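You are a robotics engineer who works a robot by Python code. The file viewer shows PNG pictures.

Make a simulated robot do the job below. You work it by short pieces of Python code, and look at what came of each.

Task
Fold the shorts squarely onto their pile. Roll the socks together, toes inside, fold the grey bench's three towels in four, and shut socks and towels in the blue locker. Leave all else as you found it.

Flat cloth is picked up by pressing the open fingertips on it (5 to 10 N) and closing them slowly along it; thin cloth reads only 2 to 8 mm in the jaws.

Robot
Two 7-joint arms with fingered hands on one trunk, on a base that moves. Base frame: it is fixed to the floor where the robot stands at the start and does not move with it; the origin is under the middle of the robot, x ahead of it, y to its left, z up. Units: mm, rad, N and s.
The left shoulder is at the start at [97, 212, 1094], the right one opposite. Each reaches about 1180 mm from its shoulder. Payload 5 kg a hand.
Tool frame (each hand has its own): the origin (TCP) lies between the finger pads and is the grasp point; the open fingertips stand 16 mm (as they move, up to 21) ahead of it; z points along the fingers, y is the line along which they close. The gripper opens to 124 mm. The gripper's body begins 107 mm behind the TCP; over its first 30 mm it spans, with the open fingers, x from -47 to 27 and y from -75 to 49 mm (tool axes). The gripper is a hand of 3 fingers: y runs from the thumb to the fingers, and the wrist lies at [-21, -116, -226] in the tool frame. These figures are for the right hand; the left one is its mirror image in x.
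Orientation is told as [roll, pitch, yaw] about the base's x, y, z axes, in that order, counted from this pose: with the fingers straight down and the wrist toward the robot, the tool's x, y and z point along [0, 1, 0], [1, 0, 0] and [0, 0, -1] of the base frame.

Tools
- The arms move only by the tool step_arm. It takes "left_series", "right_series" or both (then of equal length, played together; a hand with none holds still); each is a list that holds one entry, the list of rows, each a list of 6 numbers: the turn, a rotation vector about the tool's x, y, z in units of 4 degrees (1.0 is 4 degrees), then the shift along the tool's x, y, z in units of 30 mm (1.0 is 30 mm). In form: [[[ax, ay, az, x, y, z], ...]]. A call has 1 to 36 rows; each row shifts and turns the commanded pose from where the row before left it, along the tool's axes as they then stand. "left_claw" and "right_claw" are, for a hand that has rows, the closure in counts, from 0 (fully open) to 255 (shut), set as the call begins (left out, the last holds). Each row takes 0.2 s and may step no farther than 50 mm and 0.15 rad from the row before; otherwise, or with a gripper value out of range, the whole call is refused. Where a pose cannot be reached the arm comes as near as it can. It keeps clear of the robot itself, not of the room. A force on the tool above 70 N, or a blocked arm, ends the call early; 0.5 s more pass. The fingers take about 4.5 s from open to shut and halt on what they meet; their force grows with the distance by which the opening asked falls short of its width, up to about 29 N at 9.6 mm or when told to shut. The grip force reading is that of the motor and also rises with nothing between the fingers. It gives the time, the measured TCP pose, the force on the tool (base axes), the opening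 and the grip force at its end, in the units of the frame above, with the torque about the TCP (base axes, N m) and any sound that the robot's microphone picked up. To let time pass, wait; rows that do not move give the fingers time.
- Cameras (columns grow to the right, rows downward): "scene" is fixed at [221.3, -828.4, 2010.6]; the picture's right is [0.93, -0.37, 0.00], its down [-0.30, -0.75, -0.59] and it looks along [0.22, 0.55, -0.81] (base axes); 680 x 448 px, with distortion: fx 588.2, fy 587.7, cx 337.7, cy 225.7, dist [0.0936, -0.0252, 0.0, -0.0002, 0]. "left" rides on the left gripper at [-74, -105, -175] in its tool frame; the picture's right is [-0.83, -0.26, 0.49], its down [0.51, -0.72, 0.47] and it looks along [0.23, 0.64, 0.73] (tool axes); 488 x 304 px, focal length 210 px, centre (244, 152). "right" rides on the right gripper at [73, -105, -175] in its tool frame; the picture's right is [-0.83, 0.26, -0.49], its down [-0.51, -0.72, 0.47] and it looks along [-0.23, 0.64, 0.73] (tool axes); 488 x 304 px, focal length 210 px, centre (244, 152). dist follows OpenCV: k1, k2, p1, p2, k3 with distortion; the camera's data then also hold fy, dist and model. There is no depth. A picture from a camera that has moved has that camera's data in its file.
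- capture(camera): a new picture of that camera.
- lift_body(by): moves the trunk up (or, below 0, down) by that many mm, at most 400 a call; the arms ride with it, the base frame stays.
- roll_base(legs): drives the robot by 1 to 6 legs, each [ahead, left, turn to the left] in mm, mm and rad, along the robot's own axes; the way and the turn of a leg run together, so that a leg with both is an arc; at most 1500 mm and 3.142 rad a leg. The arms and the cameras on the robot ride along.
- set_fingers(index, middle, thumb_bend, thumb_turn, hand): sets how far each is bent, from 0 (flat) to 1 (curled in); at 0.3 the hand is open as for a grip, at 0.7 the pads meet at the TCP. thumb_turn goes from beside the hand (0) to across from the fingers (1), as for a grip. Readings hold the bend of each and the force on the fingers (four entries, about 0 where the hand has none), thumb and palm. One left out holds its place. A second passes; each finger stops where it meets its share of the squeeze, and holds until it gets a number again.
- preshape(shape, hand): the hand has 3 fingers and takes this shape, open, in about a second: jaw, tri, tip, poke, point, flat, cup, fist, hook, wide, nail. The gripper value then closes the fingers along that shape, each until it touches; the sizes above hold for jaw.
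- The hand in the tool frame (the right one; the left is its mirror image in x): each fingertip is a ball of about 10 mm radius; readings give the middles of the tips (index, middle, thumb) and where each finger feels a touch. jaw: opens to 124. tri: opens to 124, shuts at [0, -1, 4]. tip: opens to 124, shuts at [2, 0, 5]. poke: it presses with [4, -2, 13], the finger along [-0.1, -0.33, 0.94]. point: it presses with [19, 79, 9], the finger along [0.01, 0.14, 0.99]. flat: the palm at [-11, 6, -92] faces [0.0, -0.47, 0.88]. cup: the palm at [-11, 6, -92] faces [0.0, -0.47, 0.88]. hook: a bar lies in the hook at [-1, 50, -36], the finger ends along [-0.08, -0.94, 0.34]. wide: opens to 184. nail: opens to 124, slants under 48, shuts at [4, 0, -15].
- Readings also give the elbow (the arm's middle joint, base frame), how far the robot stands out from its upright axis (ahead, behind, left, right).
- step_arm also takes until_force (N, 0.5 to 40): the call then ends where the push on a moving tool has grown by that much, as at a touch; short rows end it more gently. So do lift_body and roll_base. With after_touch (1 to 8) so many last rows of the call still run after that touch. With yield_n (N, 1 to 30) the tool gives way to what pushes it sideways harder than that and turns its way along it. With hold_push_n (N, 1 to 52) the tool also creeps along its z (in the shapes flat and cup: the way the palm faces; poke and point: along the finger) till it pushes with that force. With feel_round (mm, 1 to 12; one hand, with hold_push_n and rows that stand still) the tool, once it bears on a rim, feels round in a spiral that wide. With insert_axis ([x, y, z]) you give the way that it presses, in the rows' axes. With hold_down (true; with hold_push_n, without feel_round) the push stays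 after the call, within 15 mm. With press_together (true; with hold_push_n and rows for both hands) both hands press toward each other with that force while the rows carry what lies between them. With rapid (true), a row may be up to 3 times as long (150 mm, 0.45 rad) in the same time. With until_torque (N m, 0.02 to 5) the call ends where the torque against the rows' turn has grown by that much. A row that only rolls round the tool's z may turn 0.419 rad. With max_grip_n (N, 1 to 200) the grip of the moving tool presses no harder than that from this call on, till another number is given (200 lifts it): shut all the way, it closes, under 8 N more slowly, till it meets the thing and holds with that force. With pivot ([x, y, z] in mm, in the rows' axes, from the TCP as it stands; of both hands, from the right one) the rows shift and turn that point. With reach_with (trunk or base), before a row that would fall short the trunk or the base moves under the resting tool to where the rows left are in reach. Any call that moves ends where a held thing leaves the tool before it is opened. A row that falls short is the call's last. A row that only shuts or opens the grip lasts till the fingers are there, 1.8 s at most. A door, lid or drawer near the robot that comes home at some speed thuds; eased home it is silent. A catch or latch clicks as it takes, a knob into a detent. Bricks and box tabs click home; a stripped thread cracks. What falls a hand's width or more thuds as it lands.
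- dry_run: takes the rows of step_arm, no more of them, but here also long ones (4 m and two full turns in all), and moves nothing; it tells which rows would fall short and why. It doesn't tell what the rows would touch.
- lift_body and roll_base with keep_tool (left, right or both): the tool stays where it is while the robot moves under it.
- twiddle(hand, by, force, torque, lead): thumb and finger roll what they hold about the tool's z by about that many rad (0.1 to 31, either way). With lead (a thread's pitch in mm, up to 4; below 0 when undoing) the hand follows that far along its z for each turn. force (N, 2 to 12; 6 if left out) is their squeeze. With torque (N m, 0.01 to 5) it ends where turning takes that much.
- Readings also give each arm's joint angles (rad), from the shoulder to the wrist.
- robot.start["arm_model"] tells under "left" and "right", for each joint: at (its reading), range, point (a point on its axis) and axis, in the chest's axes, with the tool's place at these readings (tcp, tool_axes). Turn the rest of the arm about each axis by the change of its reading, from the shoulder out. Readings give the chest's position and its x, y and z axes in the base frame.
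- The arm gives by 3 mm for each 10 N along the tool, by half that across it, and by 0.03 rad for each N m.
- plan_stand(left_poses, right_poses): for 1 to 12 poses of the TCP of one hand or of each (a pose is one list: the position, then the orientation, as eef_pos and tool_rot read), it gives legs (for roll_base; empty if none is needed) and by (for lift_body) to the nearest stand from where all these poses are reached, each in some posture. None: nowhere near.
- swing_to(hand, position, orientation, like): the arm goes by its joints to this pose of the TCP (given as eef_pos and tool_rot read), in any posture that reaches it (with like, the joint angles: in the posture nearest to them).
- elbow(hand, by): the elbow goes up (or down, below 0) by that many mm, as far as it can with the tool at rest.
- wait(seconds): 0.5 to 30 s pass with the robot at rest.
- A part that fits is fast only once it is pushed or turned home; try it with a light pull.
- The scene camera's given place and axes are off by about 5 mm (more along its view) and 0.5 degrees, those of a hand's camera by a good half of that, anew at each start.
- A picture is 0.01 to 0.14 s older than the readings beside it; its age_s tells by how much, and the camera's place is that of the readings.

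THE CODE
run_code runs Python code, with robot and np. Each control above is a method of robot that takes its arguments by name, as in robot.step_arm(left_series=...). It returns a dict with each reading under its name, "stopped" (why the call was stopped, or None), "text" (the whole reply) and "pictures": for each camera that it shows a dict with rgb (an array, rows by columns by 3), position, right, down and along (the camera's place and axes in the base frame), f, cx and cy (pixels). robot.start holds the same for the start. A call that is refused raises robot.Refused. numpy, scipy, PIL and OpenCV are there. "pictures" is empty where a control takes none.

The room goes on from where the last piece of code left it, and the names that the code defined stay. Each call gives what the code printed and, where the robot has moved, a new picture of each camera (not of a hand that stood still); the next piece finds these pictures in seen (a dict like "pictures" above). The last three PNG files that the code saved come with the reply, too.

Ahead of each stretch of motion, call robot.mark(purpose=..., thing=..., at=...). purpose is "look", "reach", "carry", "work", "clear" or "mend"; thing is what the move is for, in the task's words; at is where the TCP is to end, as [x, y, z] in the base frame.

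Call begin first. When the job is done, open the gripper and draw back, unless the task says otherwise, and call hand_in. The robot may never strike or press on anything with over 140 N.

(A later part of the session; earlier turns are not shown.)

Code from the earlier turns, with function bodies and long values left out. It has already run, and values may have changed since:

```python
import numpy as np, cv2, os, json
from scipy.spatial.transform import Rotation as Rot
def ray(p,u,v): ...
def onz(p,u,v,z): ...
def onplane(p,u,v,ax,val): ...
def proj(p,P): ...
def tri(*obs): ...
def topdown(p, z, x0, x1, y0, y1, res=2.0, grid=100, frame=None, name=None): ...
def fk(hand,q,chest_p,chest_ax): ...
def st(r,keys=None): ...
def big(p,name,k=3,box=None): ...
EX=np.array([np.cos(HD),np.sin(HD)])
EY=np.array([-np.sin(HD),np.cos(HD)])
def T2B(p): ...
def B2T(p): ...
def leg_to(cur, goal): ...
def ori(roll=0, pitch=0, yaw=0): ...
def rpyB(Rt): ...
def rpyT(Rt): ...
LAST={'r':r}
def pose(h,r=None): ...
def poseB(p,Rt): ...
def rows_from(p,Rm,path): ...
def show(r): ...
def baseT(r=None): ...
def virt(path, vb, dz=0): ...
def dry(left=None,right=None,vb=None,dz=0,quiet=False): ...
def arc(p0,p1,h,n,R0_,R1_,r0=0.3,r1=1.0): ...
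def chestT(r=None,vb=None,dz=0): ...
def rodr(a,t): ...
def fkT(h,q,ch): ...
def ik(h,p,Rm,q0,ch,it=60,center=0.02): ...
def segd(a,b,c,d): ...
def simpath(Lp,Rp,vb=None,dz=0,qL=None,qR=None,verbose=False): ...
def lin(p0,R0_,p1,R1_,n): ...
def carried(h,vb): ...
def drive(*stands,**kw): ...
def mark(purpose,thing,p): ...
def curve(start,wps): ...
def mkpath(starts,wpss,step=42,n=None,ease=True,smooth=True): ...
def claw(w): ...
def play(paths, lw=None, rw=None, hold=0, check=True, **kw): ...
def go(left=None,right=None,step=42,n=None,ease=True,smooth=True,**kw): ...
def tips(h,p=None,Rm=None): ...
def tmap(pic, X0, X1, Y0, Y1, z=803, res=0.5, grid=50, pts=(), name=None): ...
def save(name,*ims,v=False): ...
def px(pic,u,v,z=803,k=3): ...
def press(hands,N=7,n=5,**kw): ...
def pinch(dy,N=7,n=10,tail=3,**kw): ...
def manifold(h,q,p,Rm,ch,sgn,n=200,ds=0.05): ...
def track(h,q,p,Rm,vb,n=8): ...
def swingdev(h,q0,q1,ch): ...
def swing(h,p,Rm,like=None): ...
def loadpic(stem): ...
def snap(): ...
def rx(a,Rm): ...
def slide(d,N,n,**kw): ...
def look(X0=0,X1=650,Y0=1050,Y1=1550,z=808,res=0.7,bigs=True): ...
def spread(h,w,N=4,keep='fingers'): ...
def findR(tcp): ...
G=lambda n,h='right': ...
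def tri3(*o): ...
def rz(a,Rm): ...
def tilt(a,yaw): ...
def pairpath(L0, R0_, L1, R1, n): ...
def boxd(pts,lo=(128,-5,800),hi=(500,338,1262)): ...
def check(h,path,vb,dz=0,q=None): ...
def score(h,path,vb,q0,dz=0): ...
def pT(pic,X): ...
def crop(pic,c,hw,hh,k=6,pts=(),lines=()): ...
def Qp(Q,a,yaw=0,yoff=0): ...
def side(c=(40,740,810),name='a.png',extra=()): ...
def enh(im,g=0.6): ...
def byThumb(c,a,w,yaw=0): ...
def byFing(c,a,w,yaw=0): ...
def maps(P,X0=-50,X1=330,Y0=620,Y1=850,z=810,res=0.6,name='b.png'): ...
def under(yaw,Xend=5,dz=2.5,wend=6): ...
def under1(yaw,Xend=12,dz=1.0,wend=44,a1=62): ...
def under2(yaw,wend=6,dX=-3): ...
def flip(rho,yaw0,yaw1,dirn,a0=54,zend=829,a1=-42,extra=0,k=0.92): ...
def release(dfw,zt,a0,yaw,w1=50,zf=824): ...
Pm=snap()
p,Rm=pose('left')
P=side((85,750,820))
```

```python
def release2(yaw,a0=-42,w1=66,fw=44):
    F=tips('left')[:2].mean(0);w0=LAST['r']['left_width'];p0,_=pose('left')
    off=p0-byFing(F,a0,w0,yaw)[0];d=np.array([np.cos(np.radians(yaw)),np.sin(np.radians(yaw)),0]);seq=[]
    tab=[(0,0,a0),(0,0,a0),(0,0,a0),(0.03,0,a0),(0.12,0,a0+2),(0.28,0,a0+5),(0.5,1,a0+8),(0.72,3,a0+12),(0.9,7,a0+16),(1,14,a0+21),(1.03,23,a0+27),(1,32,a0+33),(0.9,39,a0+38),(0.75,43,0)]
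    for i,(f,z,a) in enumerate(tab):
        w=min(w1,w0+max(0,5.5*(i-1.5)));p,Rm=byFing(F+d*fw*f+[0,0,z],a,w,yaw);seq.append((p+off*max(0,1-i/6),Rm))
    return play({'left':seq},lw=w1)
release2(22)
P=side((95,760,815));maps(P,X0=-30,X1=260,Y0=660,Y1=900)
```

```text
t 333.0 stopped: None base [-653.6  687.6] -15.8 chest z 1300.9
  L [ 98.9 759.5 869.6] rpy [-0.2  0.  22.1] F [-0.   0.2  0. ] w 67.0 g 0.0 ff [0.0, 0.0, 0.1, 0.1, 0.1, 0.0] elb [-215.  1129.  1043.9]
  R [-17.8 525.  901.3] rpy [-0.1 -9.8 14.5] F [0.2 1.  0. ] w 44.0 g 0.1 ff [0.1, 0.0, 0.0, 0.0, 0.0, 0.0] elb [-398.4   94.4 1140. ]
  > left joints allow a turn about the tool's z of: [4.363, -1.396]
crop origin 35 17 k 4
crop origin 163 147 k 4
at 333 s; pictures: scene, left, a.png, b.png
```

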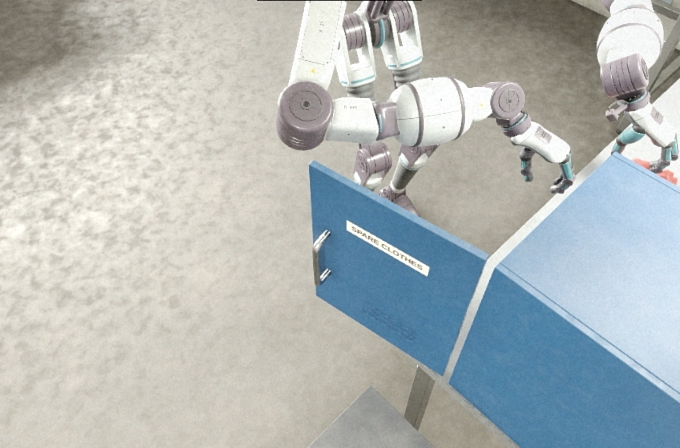

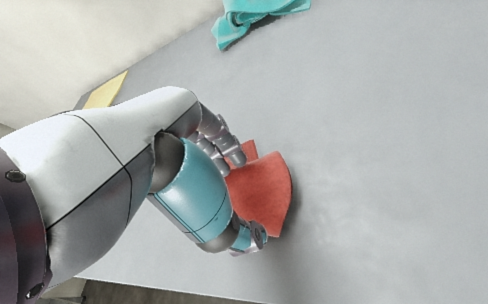

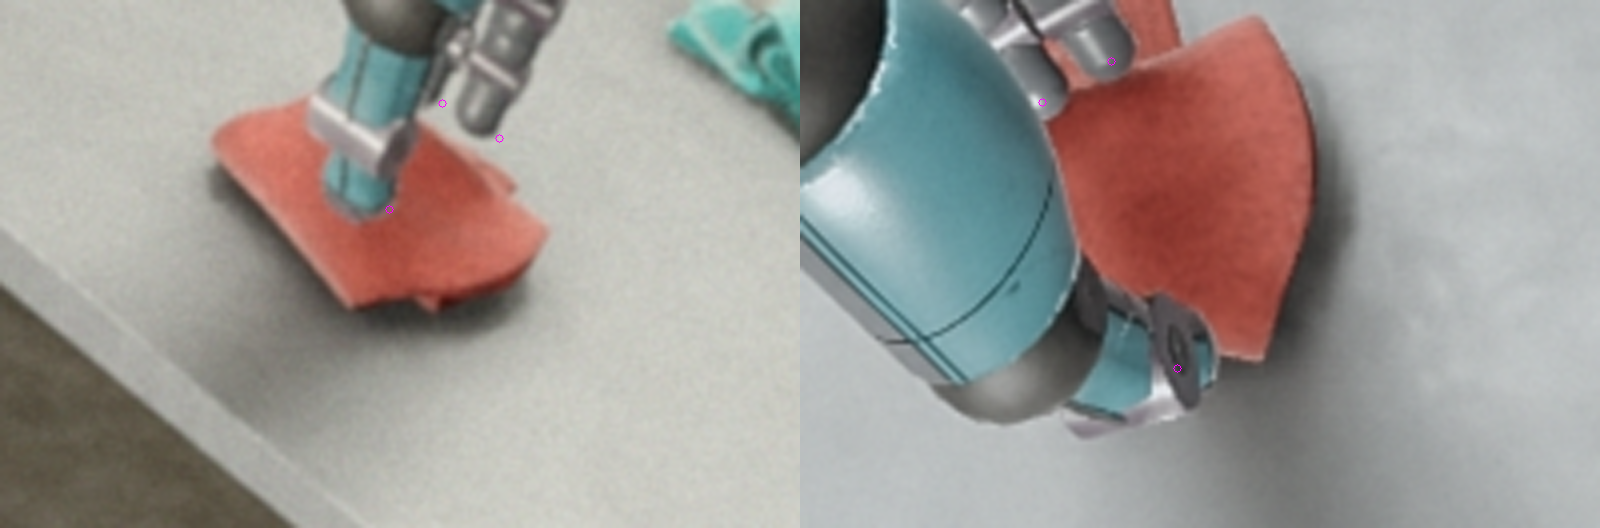

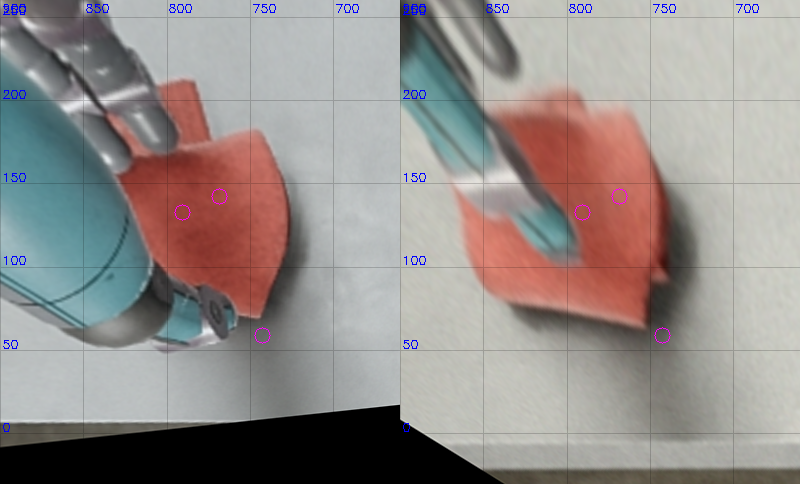

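```python
def L4(u,v,o): return (o[0]+(u-800)/4-0.5,o[1]+v/4-0.5)
def R4(u,v,o): return (o[0]+u/4-0.5,o[1]+v/4-0.5)
def triC(ul,ur,dr=(7,5)):
    X,e=tri((P['left'],*ul),(P['right'],ur[0]+dr[0],ur[1]+dr[1]));return B2T(X),e
oL=(163,147);oR=(35,17)
print('rear right',triC(L4(1265,358,oL),R4(350,305,oR)))
print('front right',triC(L4(1258,15,oL),R4(548,232,oR)))
print('cuff right',triC((253,140),R4(518,190,oR)), px(P['left'],253,140,803,k=1))
for z in(815,825,835):print(z,'rear left',px(P['right'],*(np.array(R4(212,145,oR))+[7,5]),z,k=1))
```

```text
rear right (array([ 70.8, 745.3, 805.8]), [0.1, 0.1])
front right (array([174.5, 737.4, 823.1]), [2.1, 2.1])
cuff right (array([216.2, 784.1, 802.9]), [3.3, 3.3]) [215.4 787.4 803. ]
815 rear left [ 79.9 827.2 815. ]
825 rear left [ 69.7 816.2 825. ]
835 rear left [ 59.5 805.2 835. ]
at 333 s; pictures: none, as the robot has not moved
```

```python
mark('work','socks',(-18,750,830))
go(left=[byFing((128,781,864),0,66,12),byFing((119,780,848),0,66,2),byFing((118,780,831),0,66,0)],step=25)
press(['left'],4,3)
zf=tips('left')[:2,2].mean();print(zf,tips('left'))
go(left=[byFing((25,742,zf),0,66,-4)],n=9,hold_push_n=4)
P=side((10,745,815));maps(P,X0=-70,X1=200,Y0=660,Y1=900,z=815)
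```

```text
t 334.8 stopped: None base [-653.5  687.5] -15.8 chest z 1302.3
  L [ 74.3 780.2 835.6] rpy [ 0.2  0.2 -0.1] F [0.5 0.6 1. ] w 66.8 g 0.1 ff [0.1, 0.0, 0.0, 0.0, 0.1, 0.1] elb [-251.3 1190.8 1070.9]
  R [-17.8 525.  901.2] rpy [-0.1 -9.8 14.5] F [0.3 0.7 0.3] w 44.0 g 0.0 ff [0.0, 0.0, 0.1, 0.0, 0.0, 0.1] elb [-398.1   94.6 1141.1]
  > left joints allow a turn about the tool's z of: [4.014, -1.745]
t 336.0 stopped: None base [-653.6  687.6] -15.8 chest z 1302.3
  L [ 74.9 780.3 833.7] rpy [ 0.1  0.1 -0.1] F [0.4 0.5 2.1] w 66.0 g 0.1 ff [0.0, 0.0, 0.0, 0.0, 0.1, 0.0] elb [-251.4 1191.1 1070. ]
  R [-17.7 525.  901.1] rpy [-0.1 -9.8 14.5] F [0.3 0.3 0.3] w 44.0 g 0.0 ff [0.0, 0.0, 0.0, 0.0, 0.1, 0.0] elb [-398.1   94.6 1141.1]
  > left joints allow a turn about the tool's z of: [4.014, -1.745]
828.5719202380398 [[117.5 771.3 827.9]
 [117.4 796.3 829.2]
 [ 31.3 780.1 829.7]]
t 338.7 stopped: None base [-653.6  687.6] -15.8 chest z 1302.3
  L [-17.6 745.3 830.5] rpy [ 0.1 -0.3 -4. ] F [1.1 1.  4.1] w 66.0 g 0.1 ff [0.0, 0.0, 0.0, 0.1, 0.0, 0.0] elb [-271.5 1194.7 1053.2]
  R [-17.8 525.  901.1] rpy [-0.1 -9.8 14.5] F [0.5 0.8 0.5] w 44.0 g 0.0 ff [0.0, 0.1, 0.0, 0.0, 0.0, 0.0] elb [-398.1   94.6 1141.1]
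  > left joints allow a turn about the tool's z of: [4.363, -0.698]
crop origin 0 39 k 4
crop origin 141 114 k 4
at 339 s; pictures: scene, left, a.png, b.png
```

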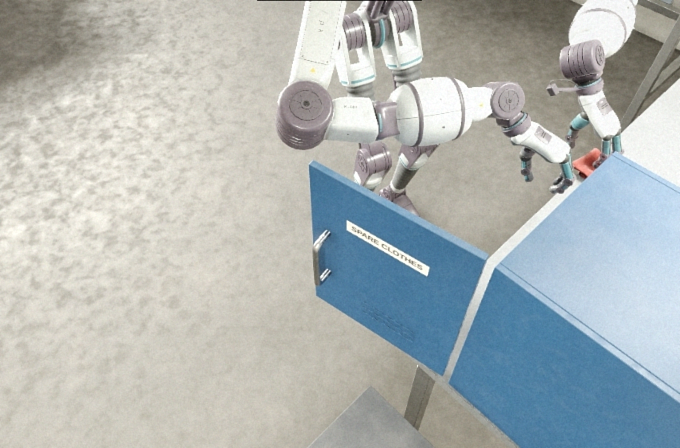

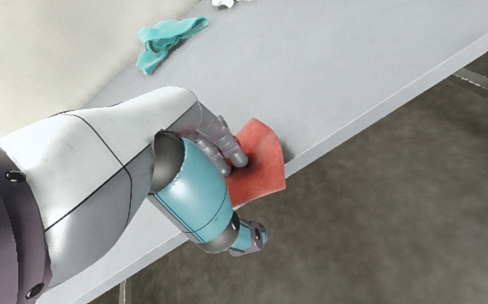

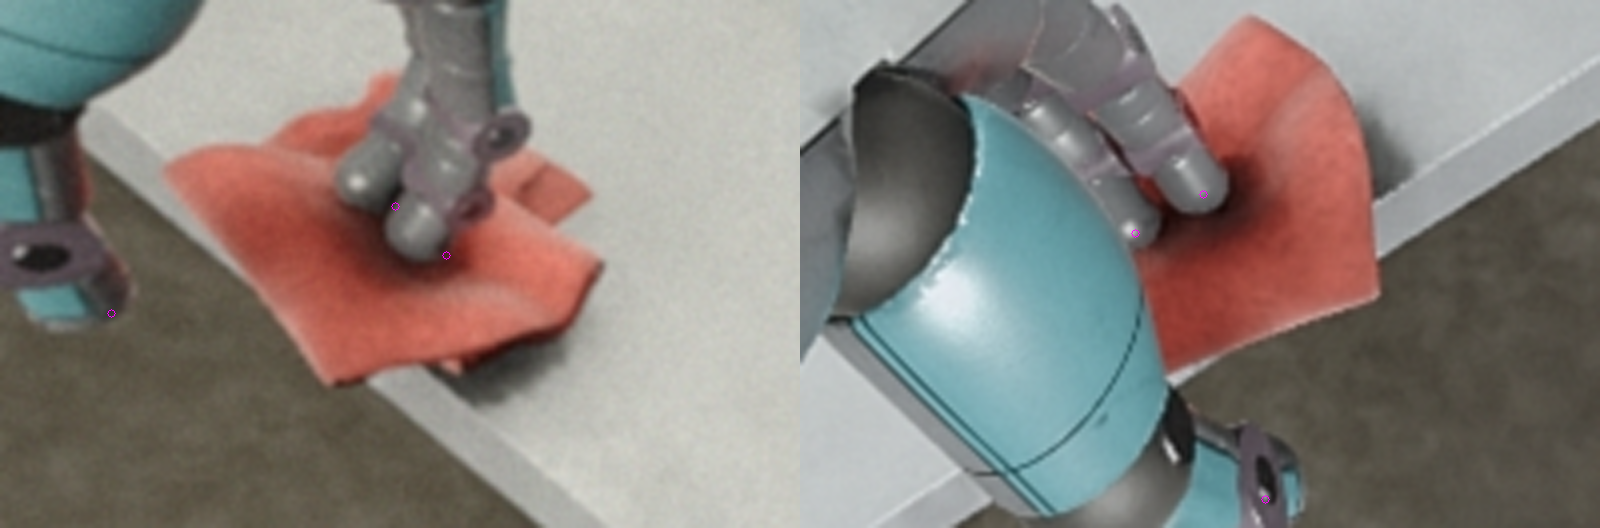

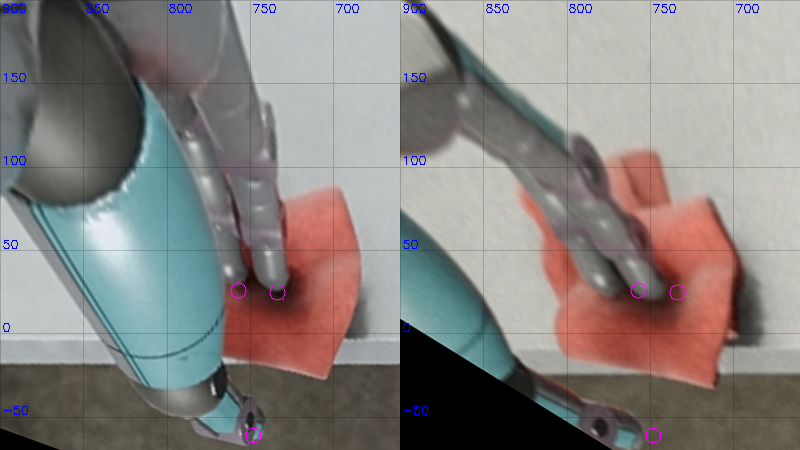

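```python
under1(-4,Xend=9,wend=50,dz=1.0)
Pm=snap()
under2(-4,wend=12,dX=0)
print(tips('left'))
save('a.png',crop(Pm['right'],(0,745,810),100,66,k=4),crop(Pm['left'],(0,745,810),100,66,k=4))
P=side((0,745,810),name='b.png')
```

```text
t 340.8 stopped: None base [-653.6  687.6] -15.8 chest z 1302.0
  L [-11.4 744.4 797.4] rpy [ -0.2 -62.1  -3.8] F [1.2 0.2 1.7] w 51.2 g 0.0 ff [0.1, 0.0, 0.1, 0.1, 0.1, 0.1] elb [-364.7 1181.5  966.2]
  R [-17.7 524.9 901.3] rpy [-0.1 -9.8 14.5] F [0.3 0.8 0.1] w 44.0 g 0.1 ff [0.1, 0.0, 0.1, 0.0, 0.0, 0.0] elb [-398.1   94.6 1139.8]
  > left joints allow a turn about the tool's z of: [4.887, -3.142]
t 343.7 stopped: None base [-653.6  687.6] -15.8 chest z 1301.4
  L [ -3.3 743.8 819.5] rpy [ -0.4 -54.   -3.6] F [2.1 1.  4.9] w 1.0 g 28.7 ff [0.1, 0.0, 0.1, 0.0, 0.0, 0.0] elb [-352.6 1195.   983.9]
  R [-17.8 525.1 901.1] rpy [-0.1 -9.8 14.5] F [ 0.2  0.9 -0.1] w 44.0 g 0.1 ff [0.1, 0.0, 0.0, 0.1, 0.1, 0.0] elb [-398.1   94.6 1139.8]
  > left joints allow a turn about the tool's z of: [5.061, -3.142]
[[  8.1 731.3 826.5]
 [  9.6 759.7 826.2]
 [ -8.4 743.1 806.2]]
crop origin 0 44 k 4
crop origin 139 118 k 4
crop origin 0 44 k 4
crop origin 146 138 k 4
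at 345 s; pictures: scene, left, a.png, b.png
```

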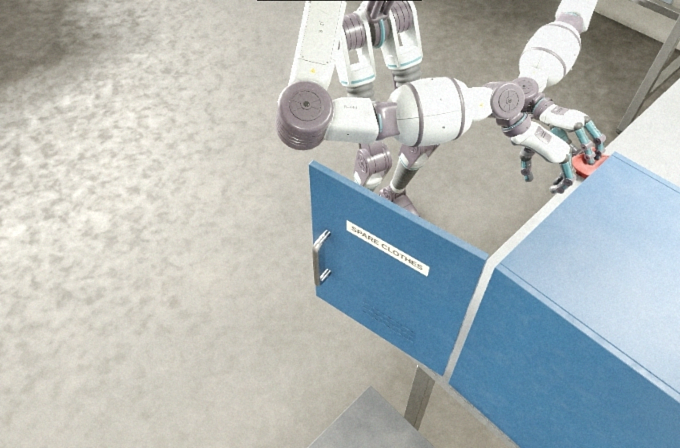

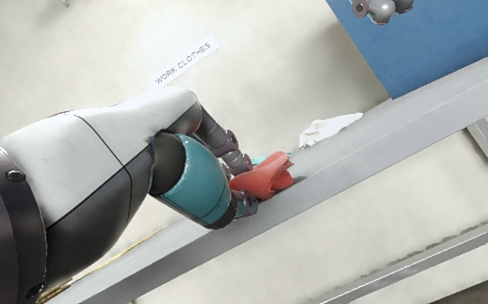

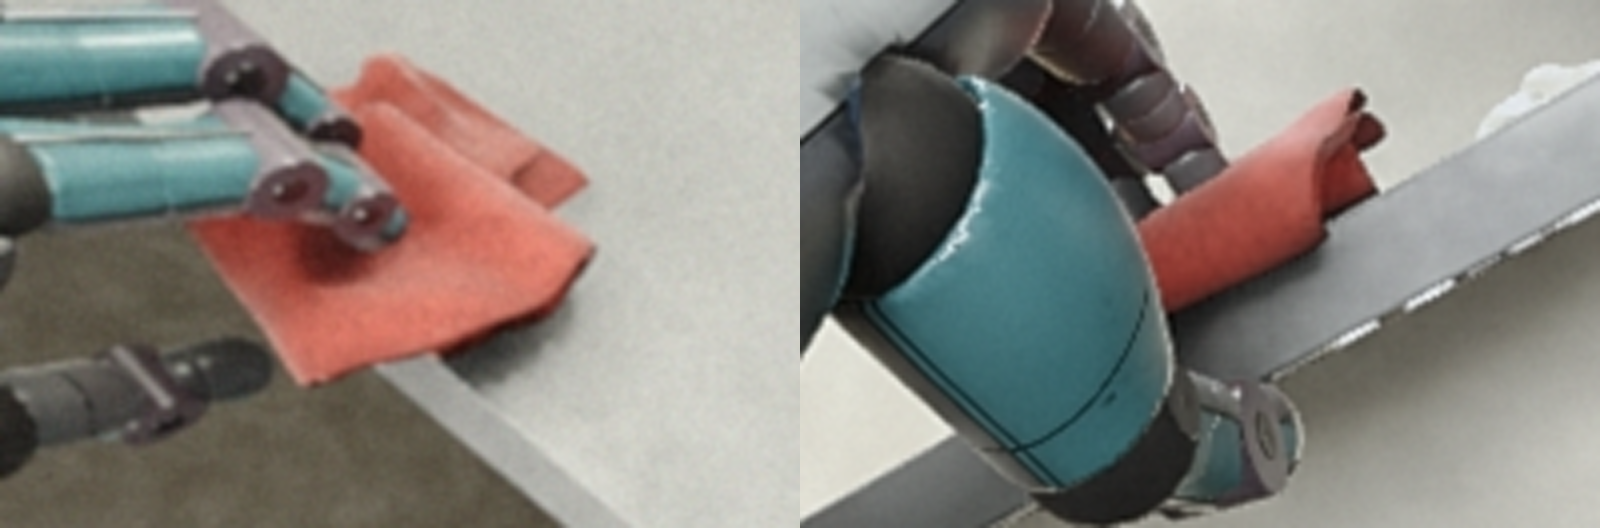

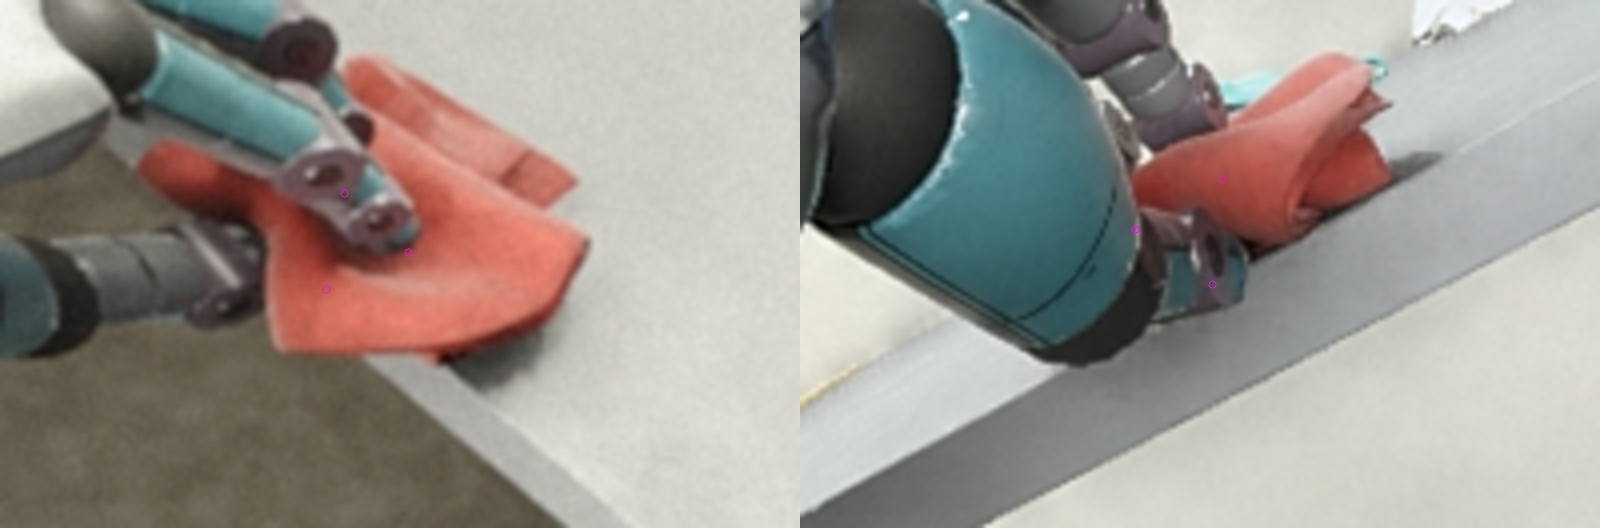

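```python
mark('work','socks',(108,782,834))
flip(55,-4,24,19,zend=834,extra=0,k=0.85)
P=side((90,775,820));print(tips('left'))
```

```text
t 348.3 stopped: None base [-653.6  687.6] -15.8 chest z 1301.8
  L [104.7 779.7 835.5] rpy [ 0.2 42.1 24.2] F [-0.7  1.2  1.4] w 0.0 g 29.3 ff [0.1, 0.0, 0.0, 0.1, 0.0, 0.0] elb [-199.1 1084.9 1024.9]
  R [-17.7 525.3 901.4] rpy [-0.1 -9.8 14.5] F [0.5 0.8 0. ] w 44.0 g 0.0 ff [0.1, 0.1, 0.0, 0.0, 0.0, 0.1] elb [-398.1   94.6 1139.8]
  > left joints allow a turn about the tool's z of: [2.443, -1.745]
crop origin 26 9 k 4
crop origin 150 137 k 4
[[111.8 767.6 826.8]
 [102.1 795.3 826. ]
 [ 90.4 775.  842.6]]
at 349 s; pictures: scene, left, a.png
```

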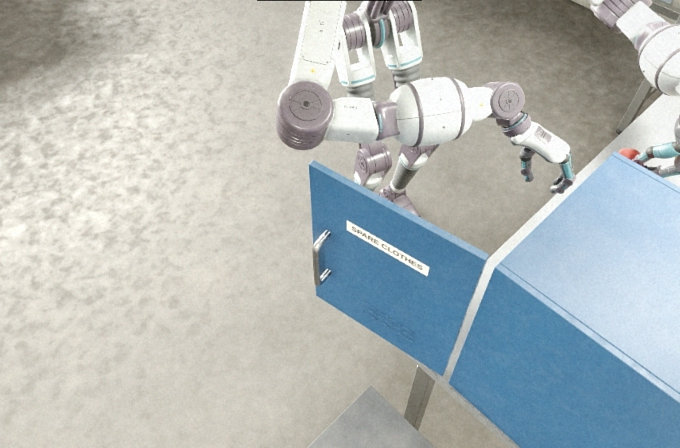

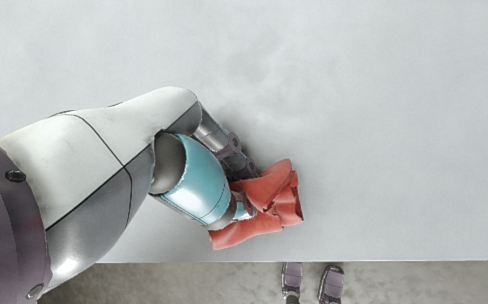

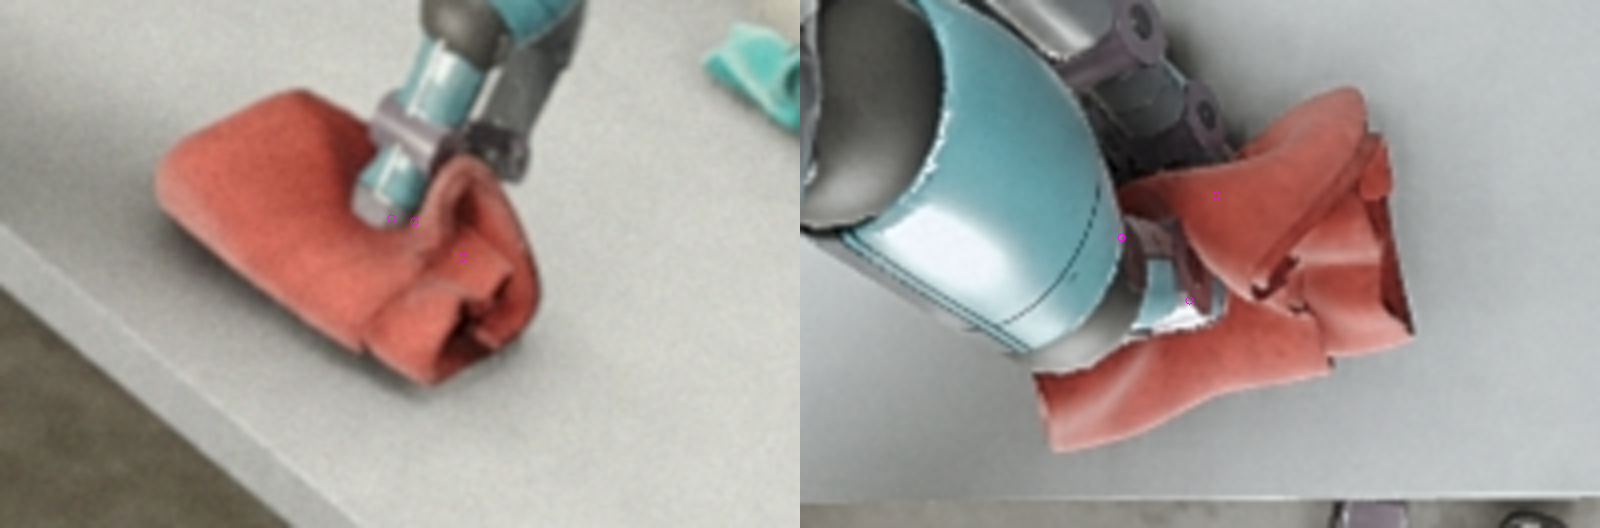

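```python
mark('clear','socks',(100,780,872))
release2(24,fw=46)
P=side((100,780,815));maps(P,X0=0,X1=240,Y0=680,Y1=920,z=820)
```

```text
t 352.8 stopped: None base [-653.6  687.6] -15.8 chest z 1301.7
  L [101.5 778.3 874.1] rpy [ 0.1  0.1 24. ] F [ 0.2  0.6 -0.2] w 67.0 g 0.2 ff [0.0, 0.0, 0.1, 0.1, 0.0, 0.0] elb [-227.2 1132.  1031.8]
  R [-17.6 525.1 901.2] rpy [-0.1 -9.8 14.5] F [0.5 1.  0.1] w 44.0 g 0.1 ff [0.0, 0.0, 0.0, 0.0, 0.0, 0.0] elb [-398.1   94.6 1139.8]
  > left joints allow a turn about the tool's z of: [4.363, -1.396]
crop origin 28 9 k 4
crop origin 165 145 k 4
at 353 s; pictures: scene, left, a.png, b.png
```

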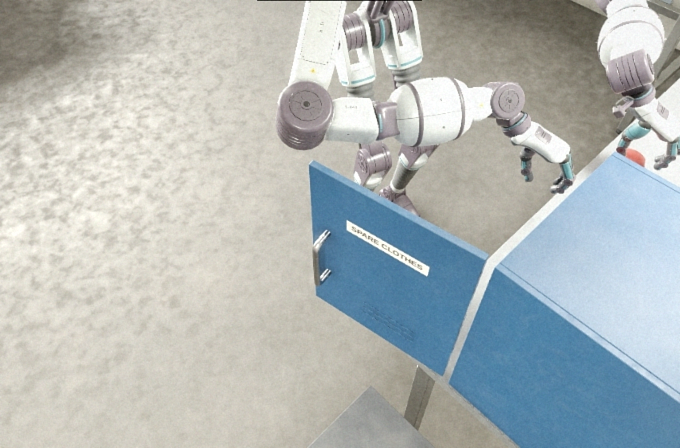

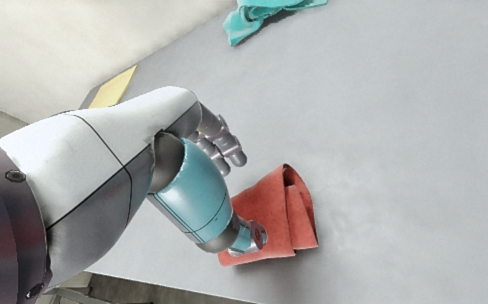

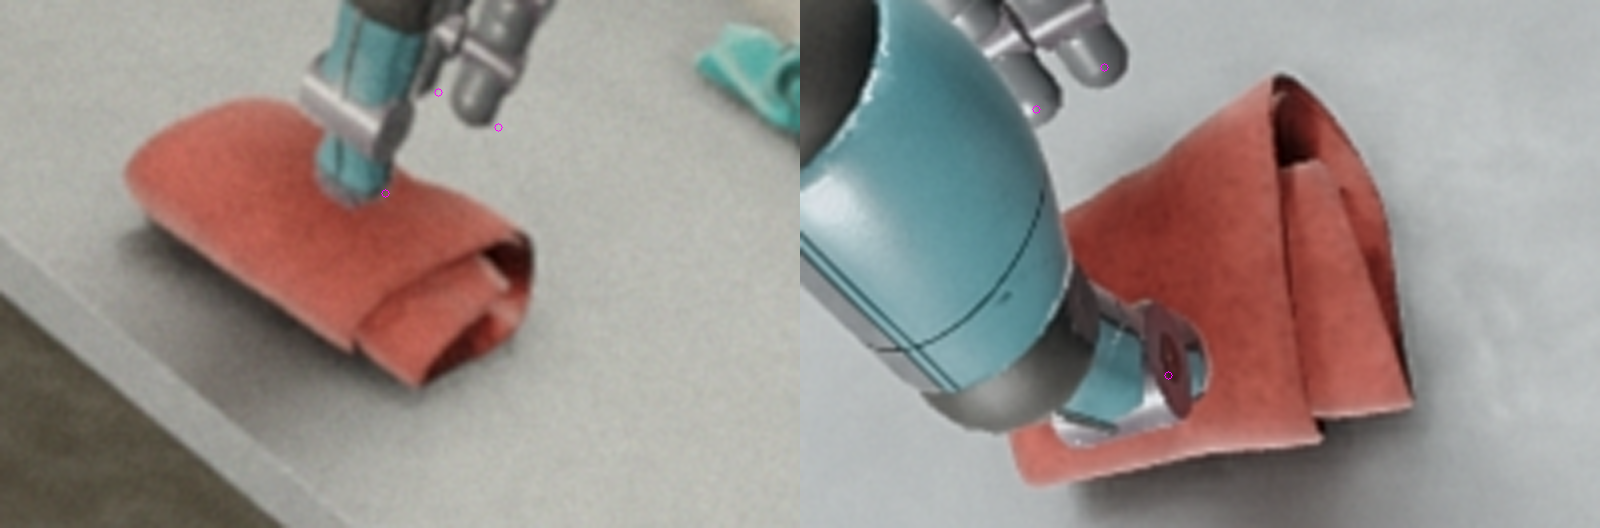

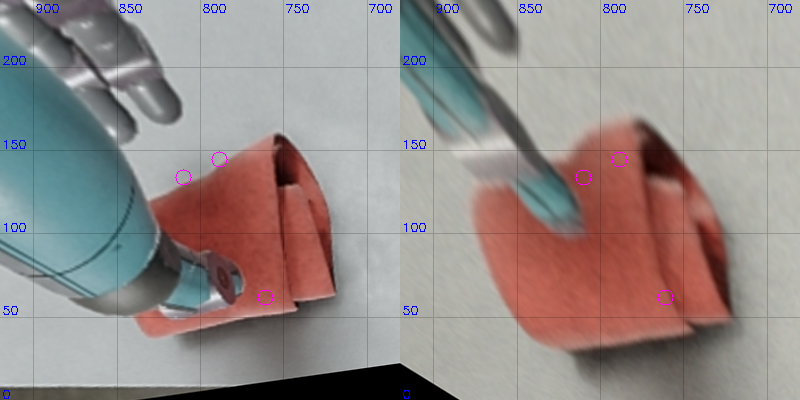

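```python
def uncarry(p,Rm,vb):
    cb=baseT();Q=Rot.from_euler('z',cb[2]-vb[2],degrees=True).as_matrix()
    return Q@(np.array(p,float)-[vb[0],vb[1],0])+[cb[0],cb[1],0],Q@Rm
vb=(-315,1350,0)
Lg=uncarry((430,1640,1010),tilt(5,-10),vb);Rg=uncarry((400,1370,1010),tilt(5,7),vb);print(Lg[0],Rg[0])
for h,pa in(('left',[((430,1640,1010),tilt(5,-10)),((590,1620,818),tilt(0,-10)),((500,1280,980),tilt(8,-10)),((300,1280,830),tilt(38,-10))]),('right',[((400,1370,1010),tilt(5,7)),((590,1420,818),tilt(0,7)),((500,1080,980),tilt(8,7)),((300,1080,830),tilt(38,7))])): check(h,pa,vb)
mark('reach','yellow towel',(430,1640,1010))
pl,Rl=pose('left');pr,Rr=pose('right')
go(left=[(pl+[-5,0,50],tilt(0,15)),Lg],right=[(pr+[0,15,40],Rr),Rg],lw=44,rw=44)
drive(vb)
P=look(350,780,1300,1750,z=803,res=0.7,bigs=False)
```

```text
[ 142.1  764.5 1010. ] [  39.9  512.7 1010. ]
   l [ 430 1640 1010] [1.54, 1.11, -1.21, 1.96, 0.92, -1.05, 0.75] err 0 0.0 elb [ -30.  1978.8 1206.9] locker 1287
   l [ 590 1620  818] [1.45, 0.7, -1.26, 1.27, 0.93, -0.84, 0.47] err 0 0.0 elb [  85.6 1850.2 1116.4] locker 1287
   l [ 500 1280  980] [1.57, 0.4, -1.3, 1.67, 0.56, -1.31, 1.06] err 0 0.0 elb [ 167.3 1721.8 1134. ] locker 988
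   l [ 300 1280  830] [0.99, 0.53, -1.41, 2.05, -0.6, -1.28, 1.44] err 0 0.0 elb [  -6.9 1775.9  943.2] locker 1004
   r [ 400 1370 1010] [1.59, 0.57, -1.3, 1.99, 0.63, -1.49, 1.2] err 0 0.0 elb [ 142.6  913.5 1154.1] locker 575
   r [ 590 1420  818] [1.5, 0.24, -1.34, 1.15, 0.62, -1.05, 0.92] err 0 0.0 elb [ 174.1 1066.  1094.1] locker 728
   r [ 500 1080  980] [1.5, 0.99, -1.19, 1.8, 0.8, -1.0, 0.78] err 0 0.0 elb [  13.5  762.1 1177.2] locker 439
   r [ 300 1080  830] [0.65, 1.19, -1.02, 2.16, -0.69, -0.81, 1.78] err 0 0.0 elb [-181.4  708.7 1101.6] locker 483
t 354.8 stopped: None base [-653.5  687.5] -15.8 chest z 1301.2
  L [ 141.5  764.2 1009.7] rpy [  0.2  -5.1 -25.9] F [-0.1  0.4 -0.4] w 44.8 g 0.1 ff [0.0, 0.0, 0.0, 0.0, 0.0, 0.1] elb [-220.9 1191.3 1115. ]
  R [  39.7  512.3 1009.6] rpy [ 0.1 -4.8 -8.8] F [-0.   1.  -0.5] w 44.0 g 0.1 ff [0.0, 0.0, 0.0, 0.1, 0.0, 0.0] elb [-327.5  134.5 1187. ]
  > left joints allow a turn about the tool's z of: [3.491, -2.269]
  > right joints allow a turn about the tool's z of: [1.745, -4.014]
t 361.6 stopped: None base [-314.2 1362.3] 0.2 chest z 1301.0
  L [ 430.1 1649.7 1009.8] rpy [ 0.2 -5.2 -9.9] F [ 0.1  0.1 -0.3] w 44.8 g 0.0 ff [0.0, 0.0, 0.1, 0.0, 0.0, 0.1] elb [ -35.7 1962.  1115. ]
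  R [ 400.9 1379.6 1009.6] rpy [ 0.1 -4.9  7.1] F [ 0.   0.6 -0.2] w 44.0 g 0.1 ff [0.1, 0.0, 0.1, 0.0, 0.0, 0.0] elb [ 151.3  916.7 1187.2]
at 362 s; pictures: scene, right, left, a.png
```

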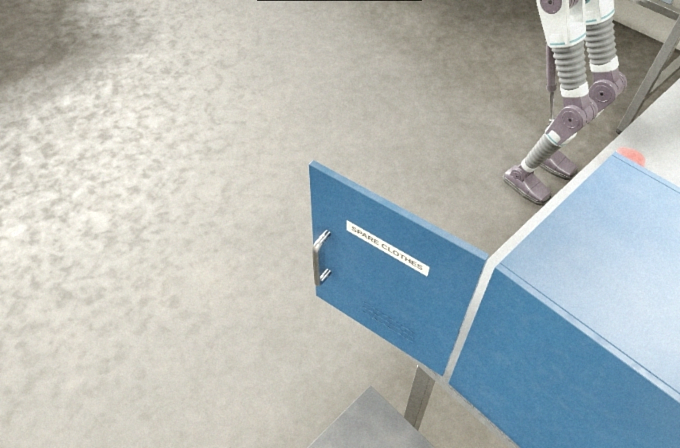

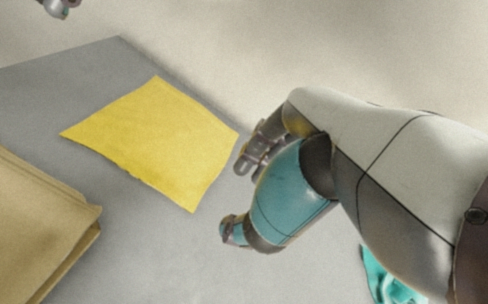

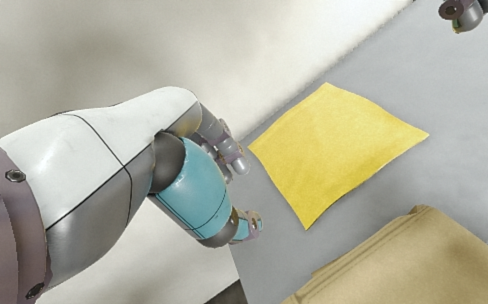

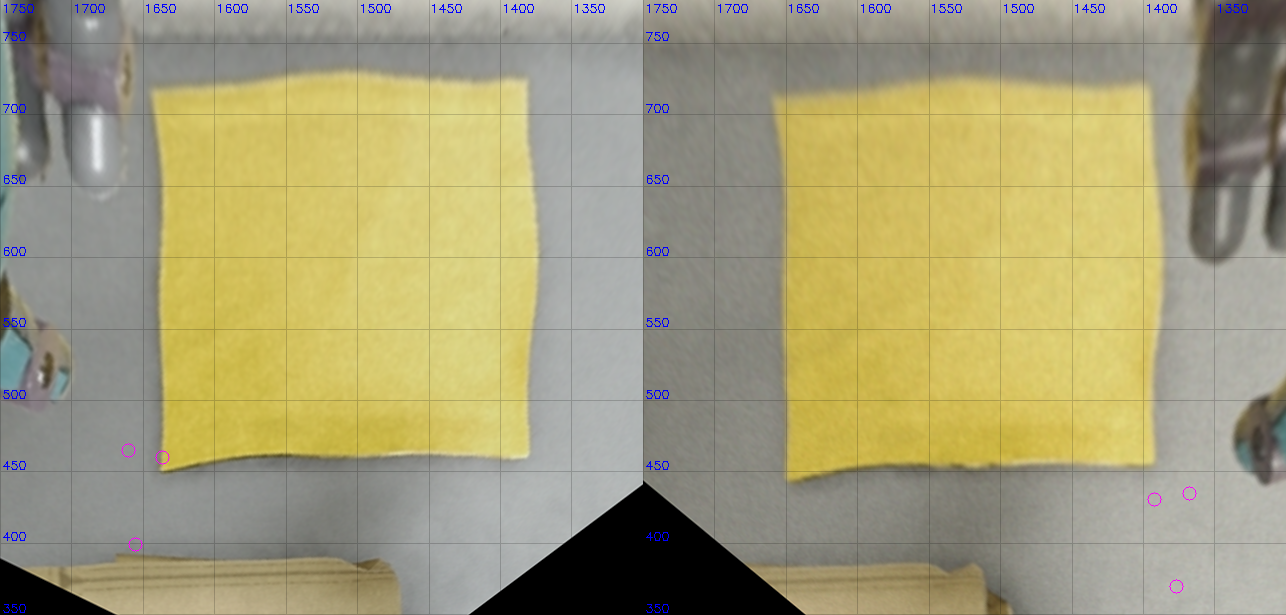

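```python
mark('reach','yellow towel',(587,1614,816))
go(left=[((560,1620,900),tilt(0,-10)),((587,1614,824),tilt(0,-10))],right=[((555,1408,900),tilt(0,7)),((589,1417,824),tilt(0,7))],lw=40,rw=40)
press(['left','right'],7,6)
P=look(400,780,1300,1750,z=803,res=0.8,bigs=False)
```

```text
t 364.0 stopped: None base [-314.1 1362.4] 0.2 chest z 1300.5
  L [ 587.  1613.9  824. ] rpy [ -0.2   0.1 -10.2] F [-0.1  0.3 -0.2] w 39.2 g 0.0 ff [0.1, 0.0, 0.0, 0.0, 0.0, 0.0] elb [  68.8 1827.8 1046.8]
  R [ 589.2 1417.5  824.7] rpy [0.  0.1 7.1] F [0.4 0.8 0.1] w 39.8 g 0.1 ff [0.0, 0.0, 0.1, 0.0, 0.1, 0.0] elb [ 184.8 1057.8 1122.9]
  > left joints allow a turn about the tool's z of: [1.396, -1.571]
  > right joints allow a turn about the tool's z of: [1.396, -1.396]
t 365.4 stopped: None base [-314.1 1362.5] 0.2 chest z 1300.8
  L [ 586.9 1614.3  817.9] rpy [ -0.2  -0.2 -10.2] F [0.1 1.3 7.6] w 39.6 g 0.1 ff [0.0, 0.0, 0.0, 0.0, 0.0, 0.0] elb [  67.9 1826.  1044.1]
  R [ 588.5 1417.6  817.7] rpy [0.  0.  7.2] F [1.1 0.7 7.2] w 40.4 g 0.0 ff [0.0, 0.0, 0.0, 0.1, 0.1, 0.1] elb [ 183.3 1059.5 1118.1]
  > left joints allow a turn about the tool's z of: [1.396, -1.571]
  > right joints allow a turn about the tool's z of: [1.396, -1.396]
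at 365 s; pictures: scene, right, left, a.png
```

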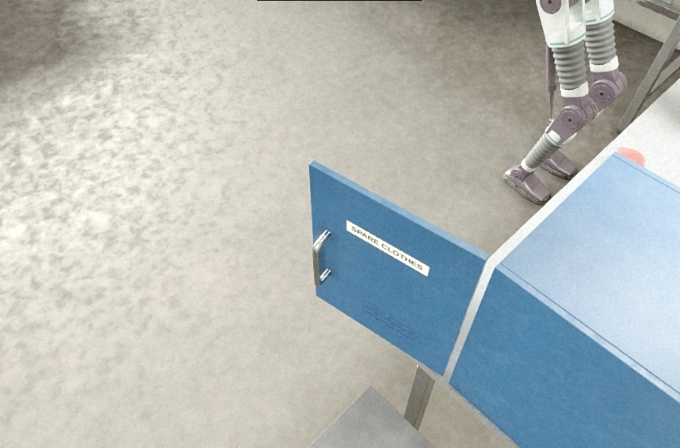

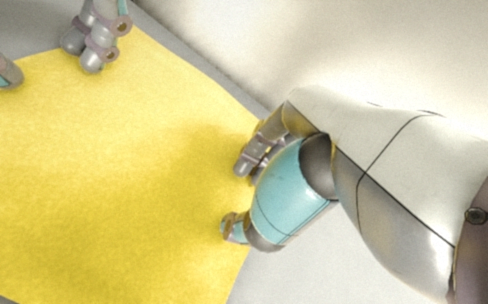

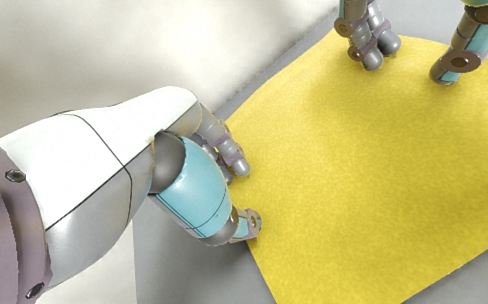

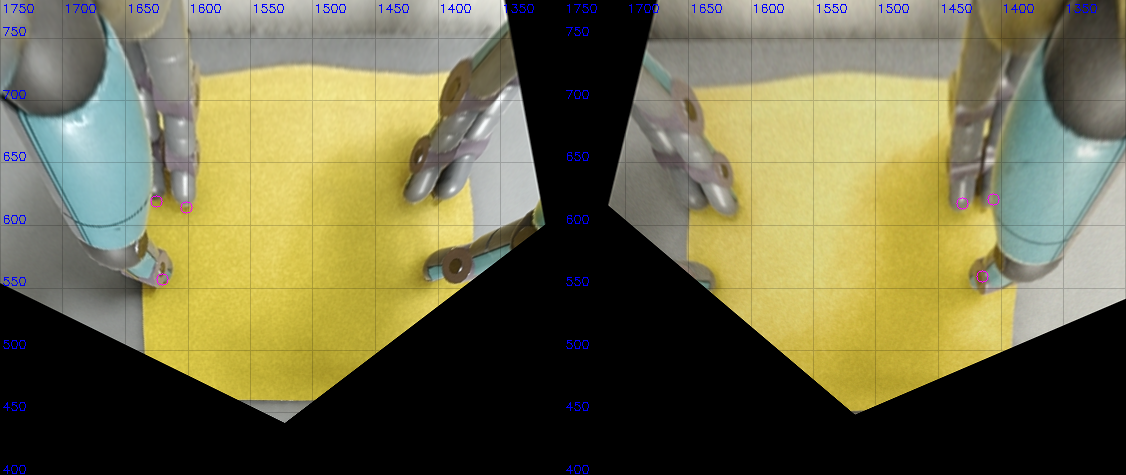

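```python
mark('work','yellow towel',(225,1298,830))
pinch({'left':0,'right':0},7,8,3)
pl,Rl=pose('left');pr,Rr=pose('right')
go(left=[(pl+[0,0,40],Rl),(pl+[-15,-20,130],tilt(4,-10)),((520,1470,975),tilt(10,-10)),((440,1298,965),tilt(15,-10))],right=[(pr+[0,0,40],Rr),(pr+[-15,-20,130],tilt(4,7)),((521,1273,975),tilt(10,7)),((441,1101,965),tilt(15,7))])
P=snap();save('a.png',cv2.resize(P['left']['rgb'],None,fx=1.6,fy=1.6),cv2.resize(P['right']['rgb'],None,fx=1.6,fy=1.6))
```

```text
t 370.0 stopped: None base [-314.1 1362.5] 0.2 chest z 1300.6
  L [ 586.4 1612.2  818.1] rpy [ -0.4  -0.2 -10.2] F [ 0.1 -1.8  6.3] w 0.0 g 28.9 ff [0.0, 0.0, 0.0, 0.0, 0.0, 0.1] elb [  67.9 1826.  1042.9]
  R [ 588.5 1419.3  819.1] rpy [0.1 0.  7.1] F [0.1 1.7 7.1] w 0.0 g 28.9 ff [0.0, 0.0, 0.0, 0.1, 0.1, 0.1] elb [ 183.9 1060.6 1119. ]
  > left joints allow a turn about the tool's z of: [1.396, -1.571]
  > right joints allow a turn about the tool's z of: [1.396, -1.396]
t 373.4 stopped: None base [-314.1 1362.5] 0.2 chest z 1301.1
  L [ 441.  1297.4  958. ] rpy [  0.2 -14.8  -9.6] F [ 0.1 -1.9 -0.4] w 0.0 g 29.1 ff [0.0, 0.1, 0.0, 0.0, 0.0, 0.0] elb [  94.2 1722.  1001.1]
  R [ 440.9 1101.2  960.8] rpy [ -0.1 -15.1   7.1] F [ 0.1  3.3 -0.4] w 0.0 g 28.7 ff [0.0, 0.0, 0.1, 0.0, 0.0, 0.0] elb [ -28.3  739.  1199. ]
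  > left joints allow a turn about the tool's z of: [4.014, -1.571]
  > right joints allow a turn about the tool's z of: [2.094, -3.665]
at 374 s; pictures: scene, right, left, a.png
```

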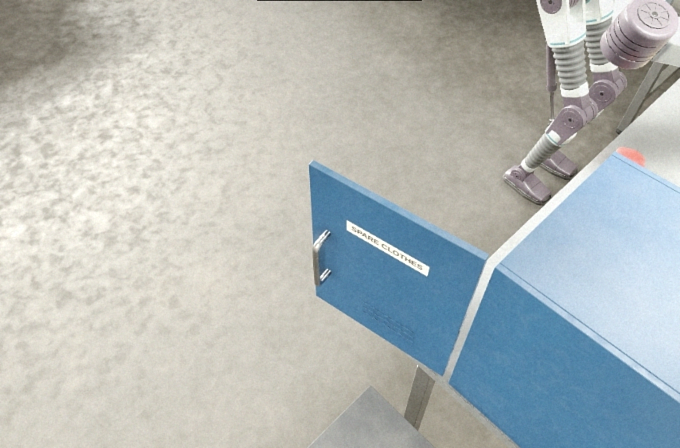

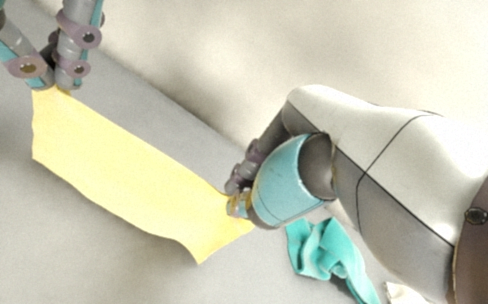

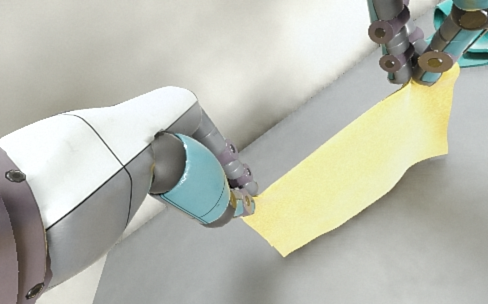

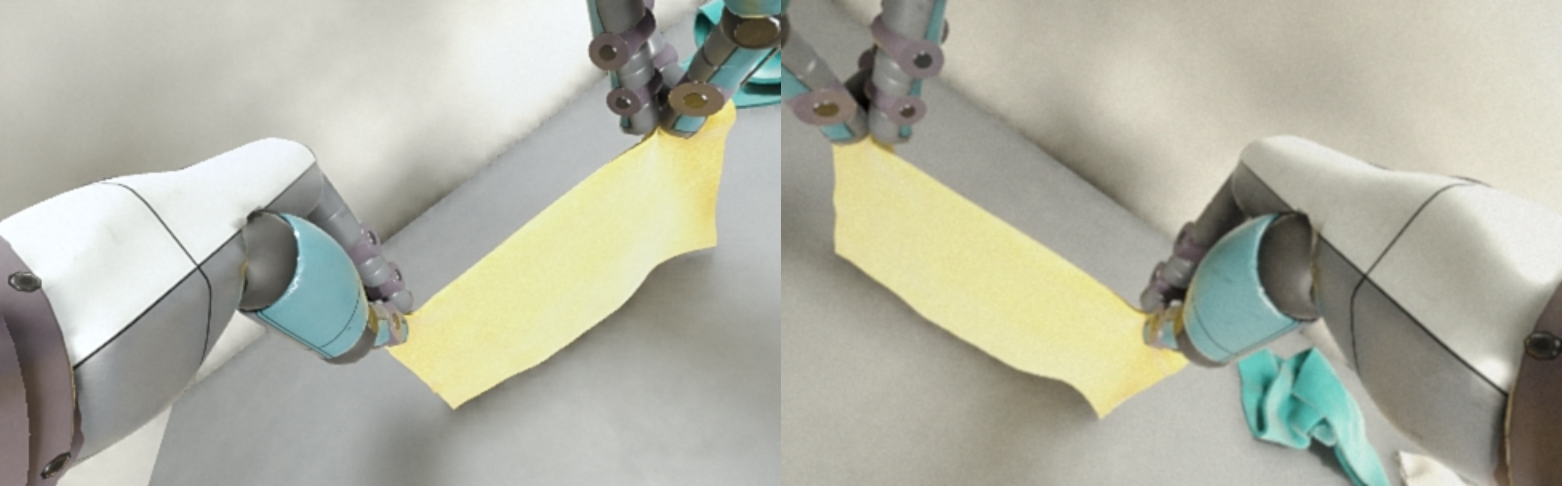

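```python
def triL(ul,ur,k=1):
    # right picture corrected so that both agree (its frame sits about 12 mm to the left)
    Pr=dict(P['right']);Pr['position']=np.array(P['right']['position'])+np.r_[4*EX-12*EY,0]
    X,e=tri((P['left'],ul[0]/k,ul[1]/k),(Pr,ur[0]/k,ur[1]/k));return B2T(X),e
print(triL((455,408),(55,254),1.6),triL((715,245),(321,416),1.6),triL((680,258),(275,380),1.6))
```

```text
(array([ 450.4, 1321.7,  804.8]), [1.7, 1.7]) (array([ 443.6, 1066.3,  808.6]), [2.1, 2.1]) (array([ 416.9, 1123.2,  868.6]), [1.8, 1.8])
at 374 s; pictures: none, as the robot has not moved
```

```python
prof=[(405,948,24),(350,905,32),(290,858,37),(240,832,38)]
go(left=[((x,1296,z),tilt(a,-9)) for x,z,a in prof],right=[((x,1102.5,z+1),tilt(a,6.5)) for x,z,a in prof],step=30)
P=look(150,480,1030,1380,z=804,res=0.6,bigs=False)
```

```text
t 380.7 stopped: None base [-314.1 1362.5] 0.2 chest z 1300.9
  L [ 241.2 1298.4  831.6] rpy [  0.4 -38.1  -9.6] F [ 0.4 -1.3 -0.3] w 0.0 g 28.6 ff [0.0, 0.0, 0.1, 0.0, 0.0, 0.0] elb [ -87.8 1784.3  895.9]
  R [ 240.3 1102.2  832.7] rpy [ -0.2 -37.9   6.4] F [0.6 2.7 0.3] w 0.0 g 29.1 ff [0.0, 0.0, 0.0, 0.1, 0.0, 0.1] elb [-160.5  705.1 1146. ]
  > left joints allow a turn about the tool's z of: [2.443, -2.443]
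  > right joints allow a turn about the tool's z of: [1.92, -1.222]
at 381 s; pictures: scene, right, left, a.png
```

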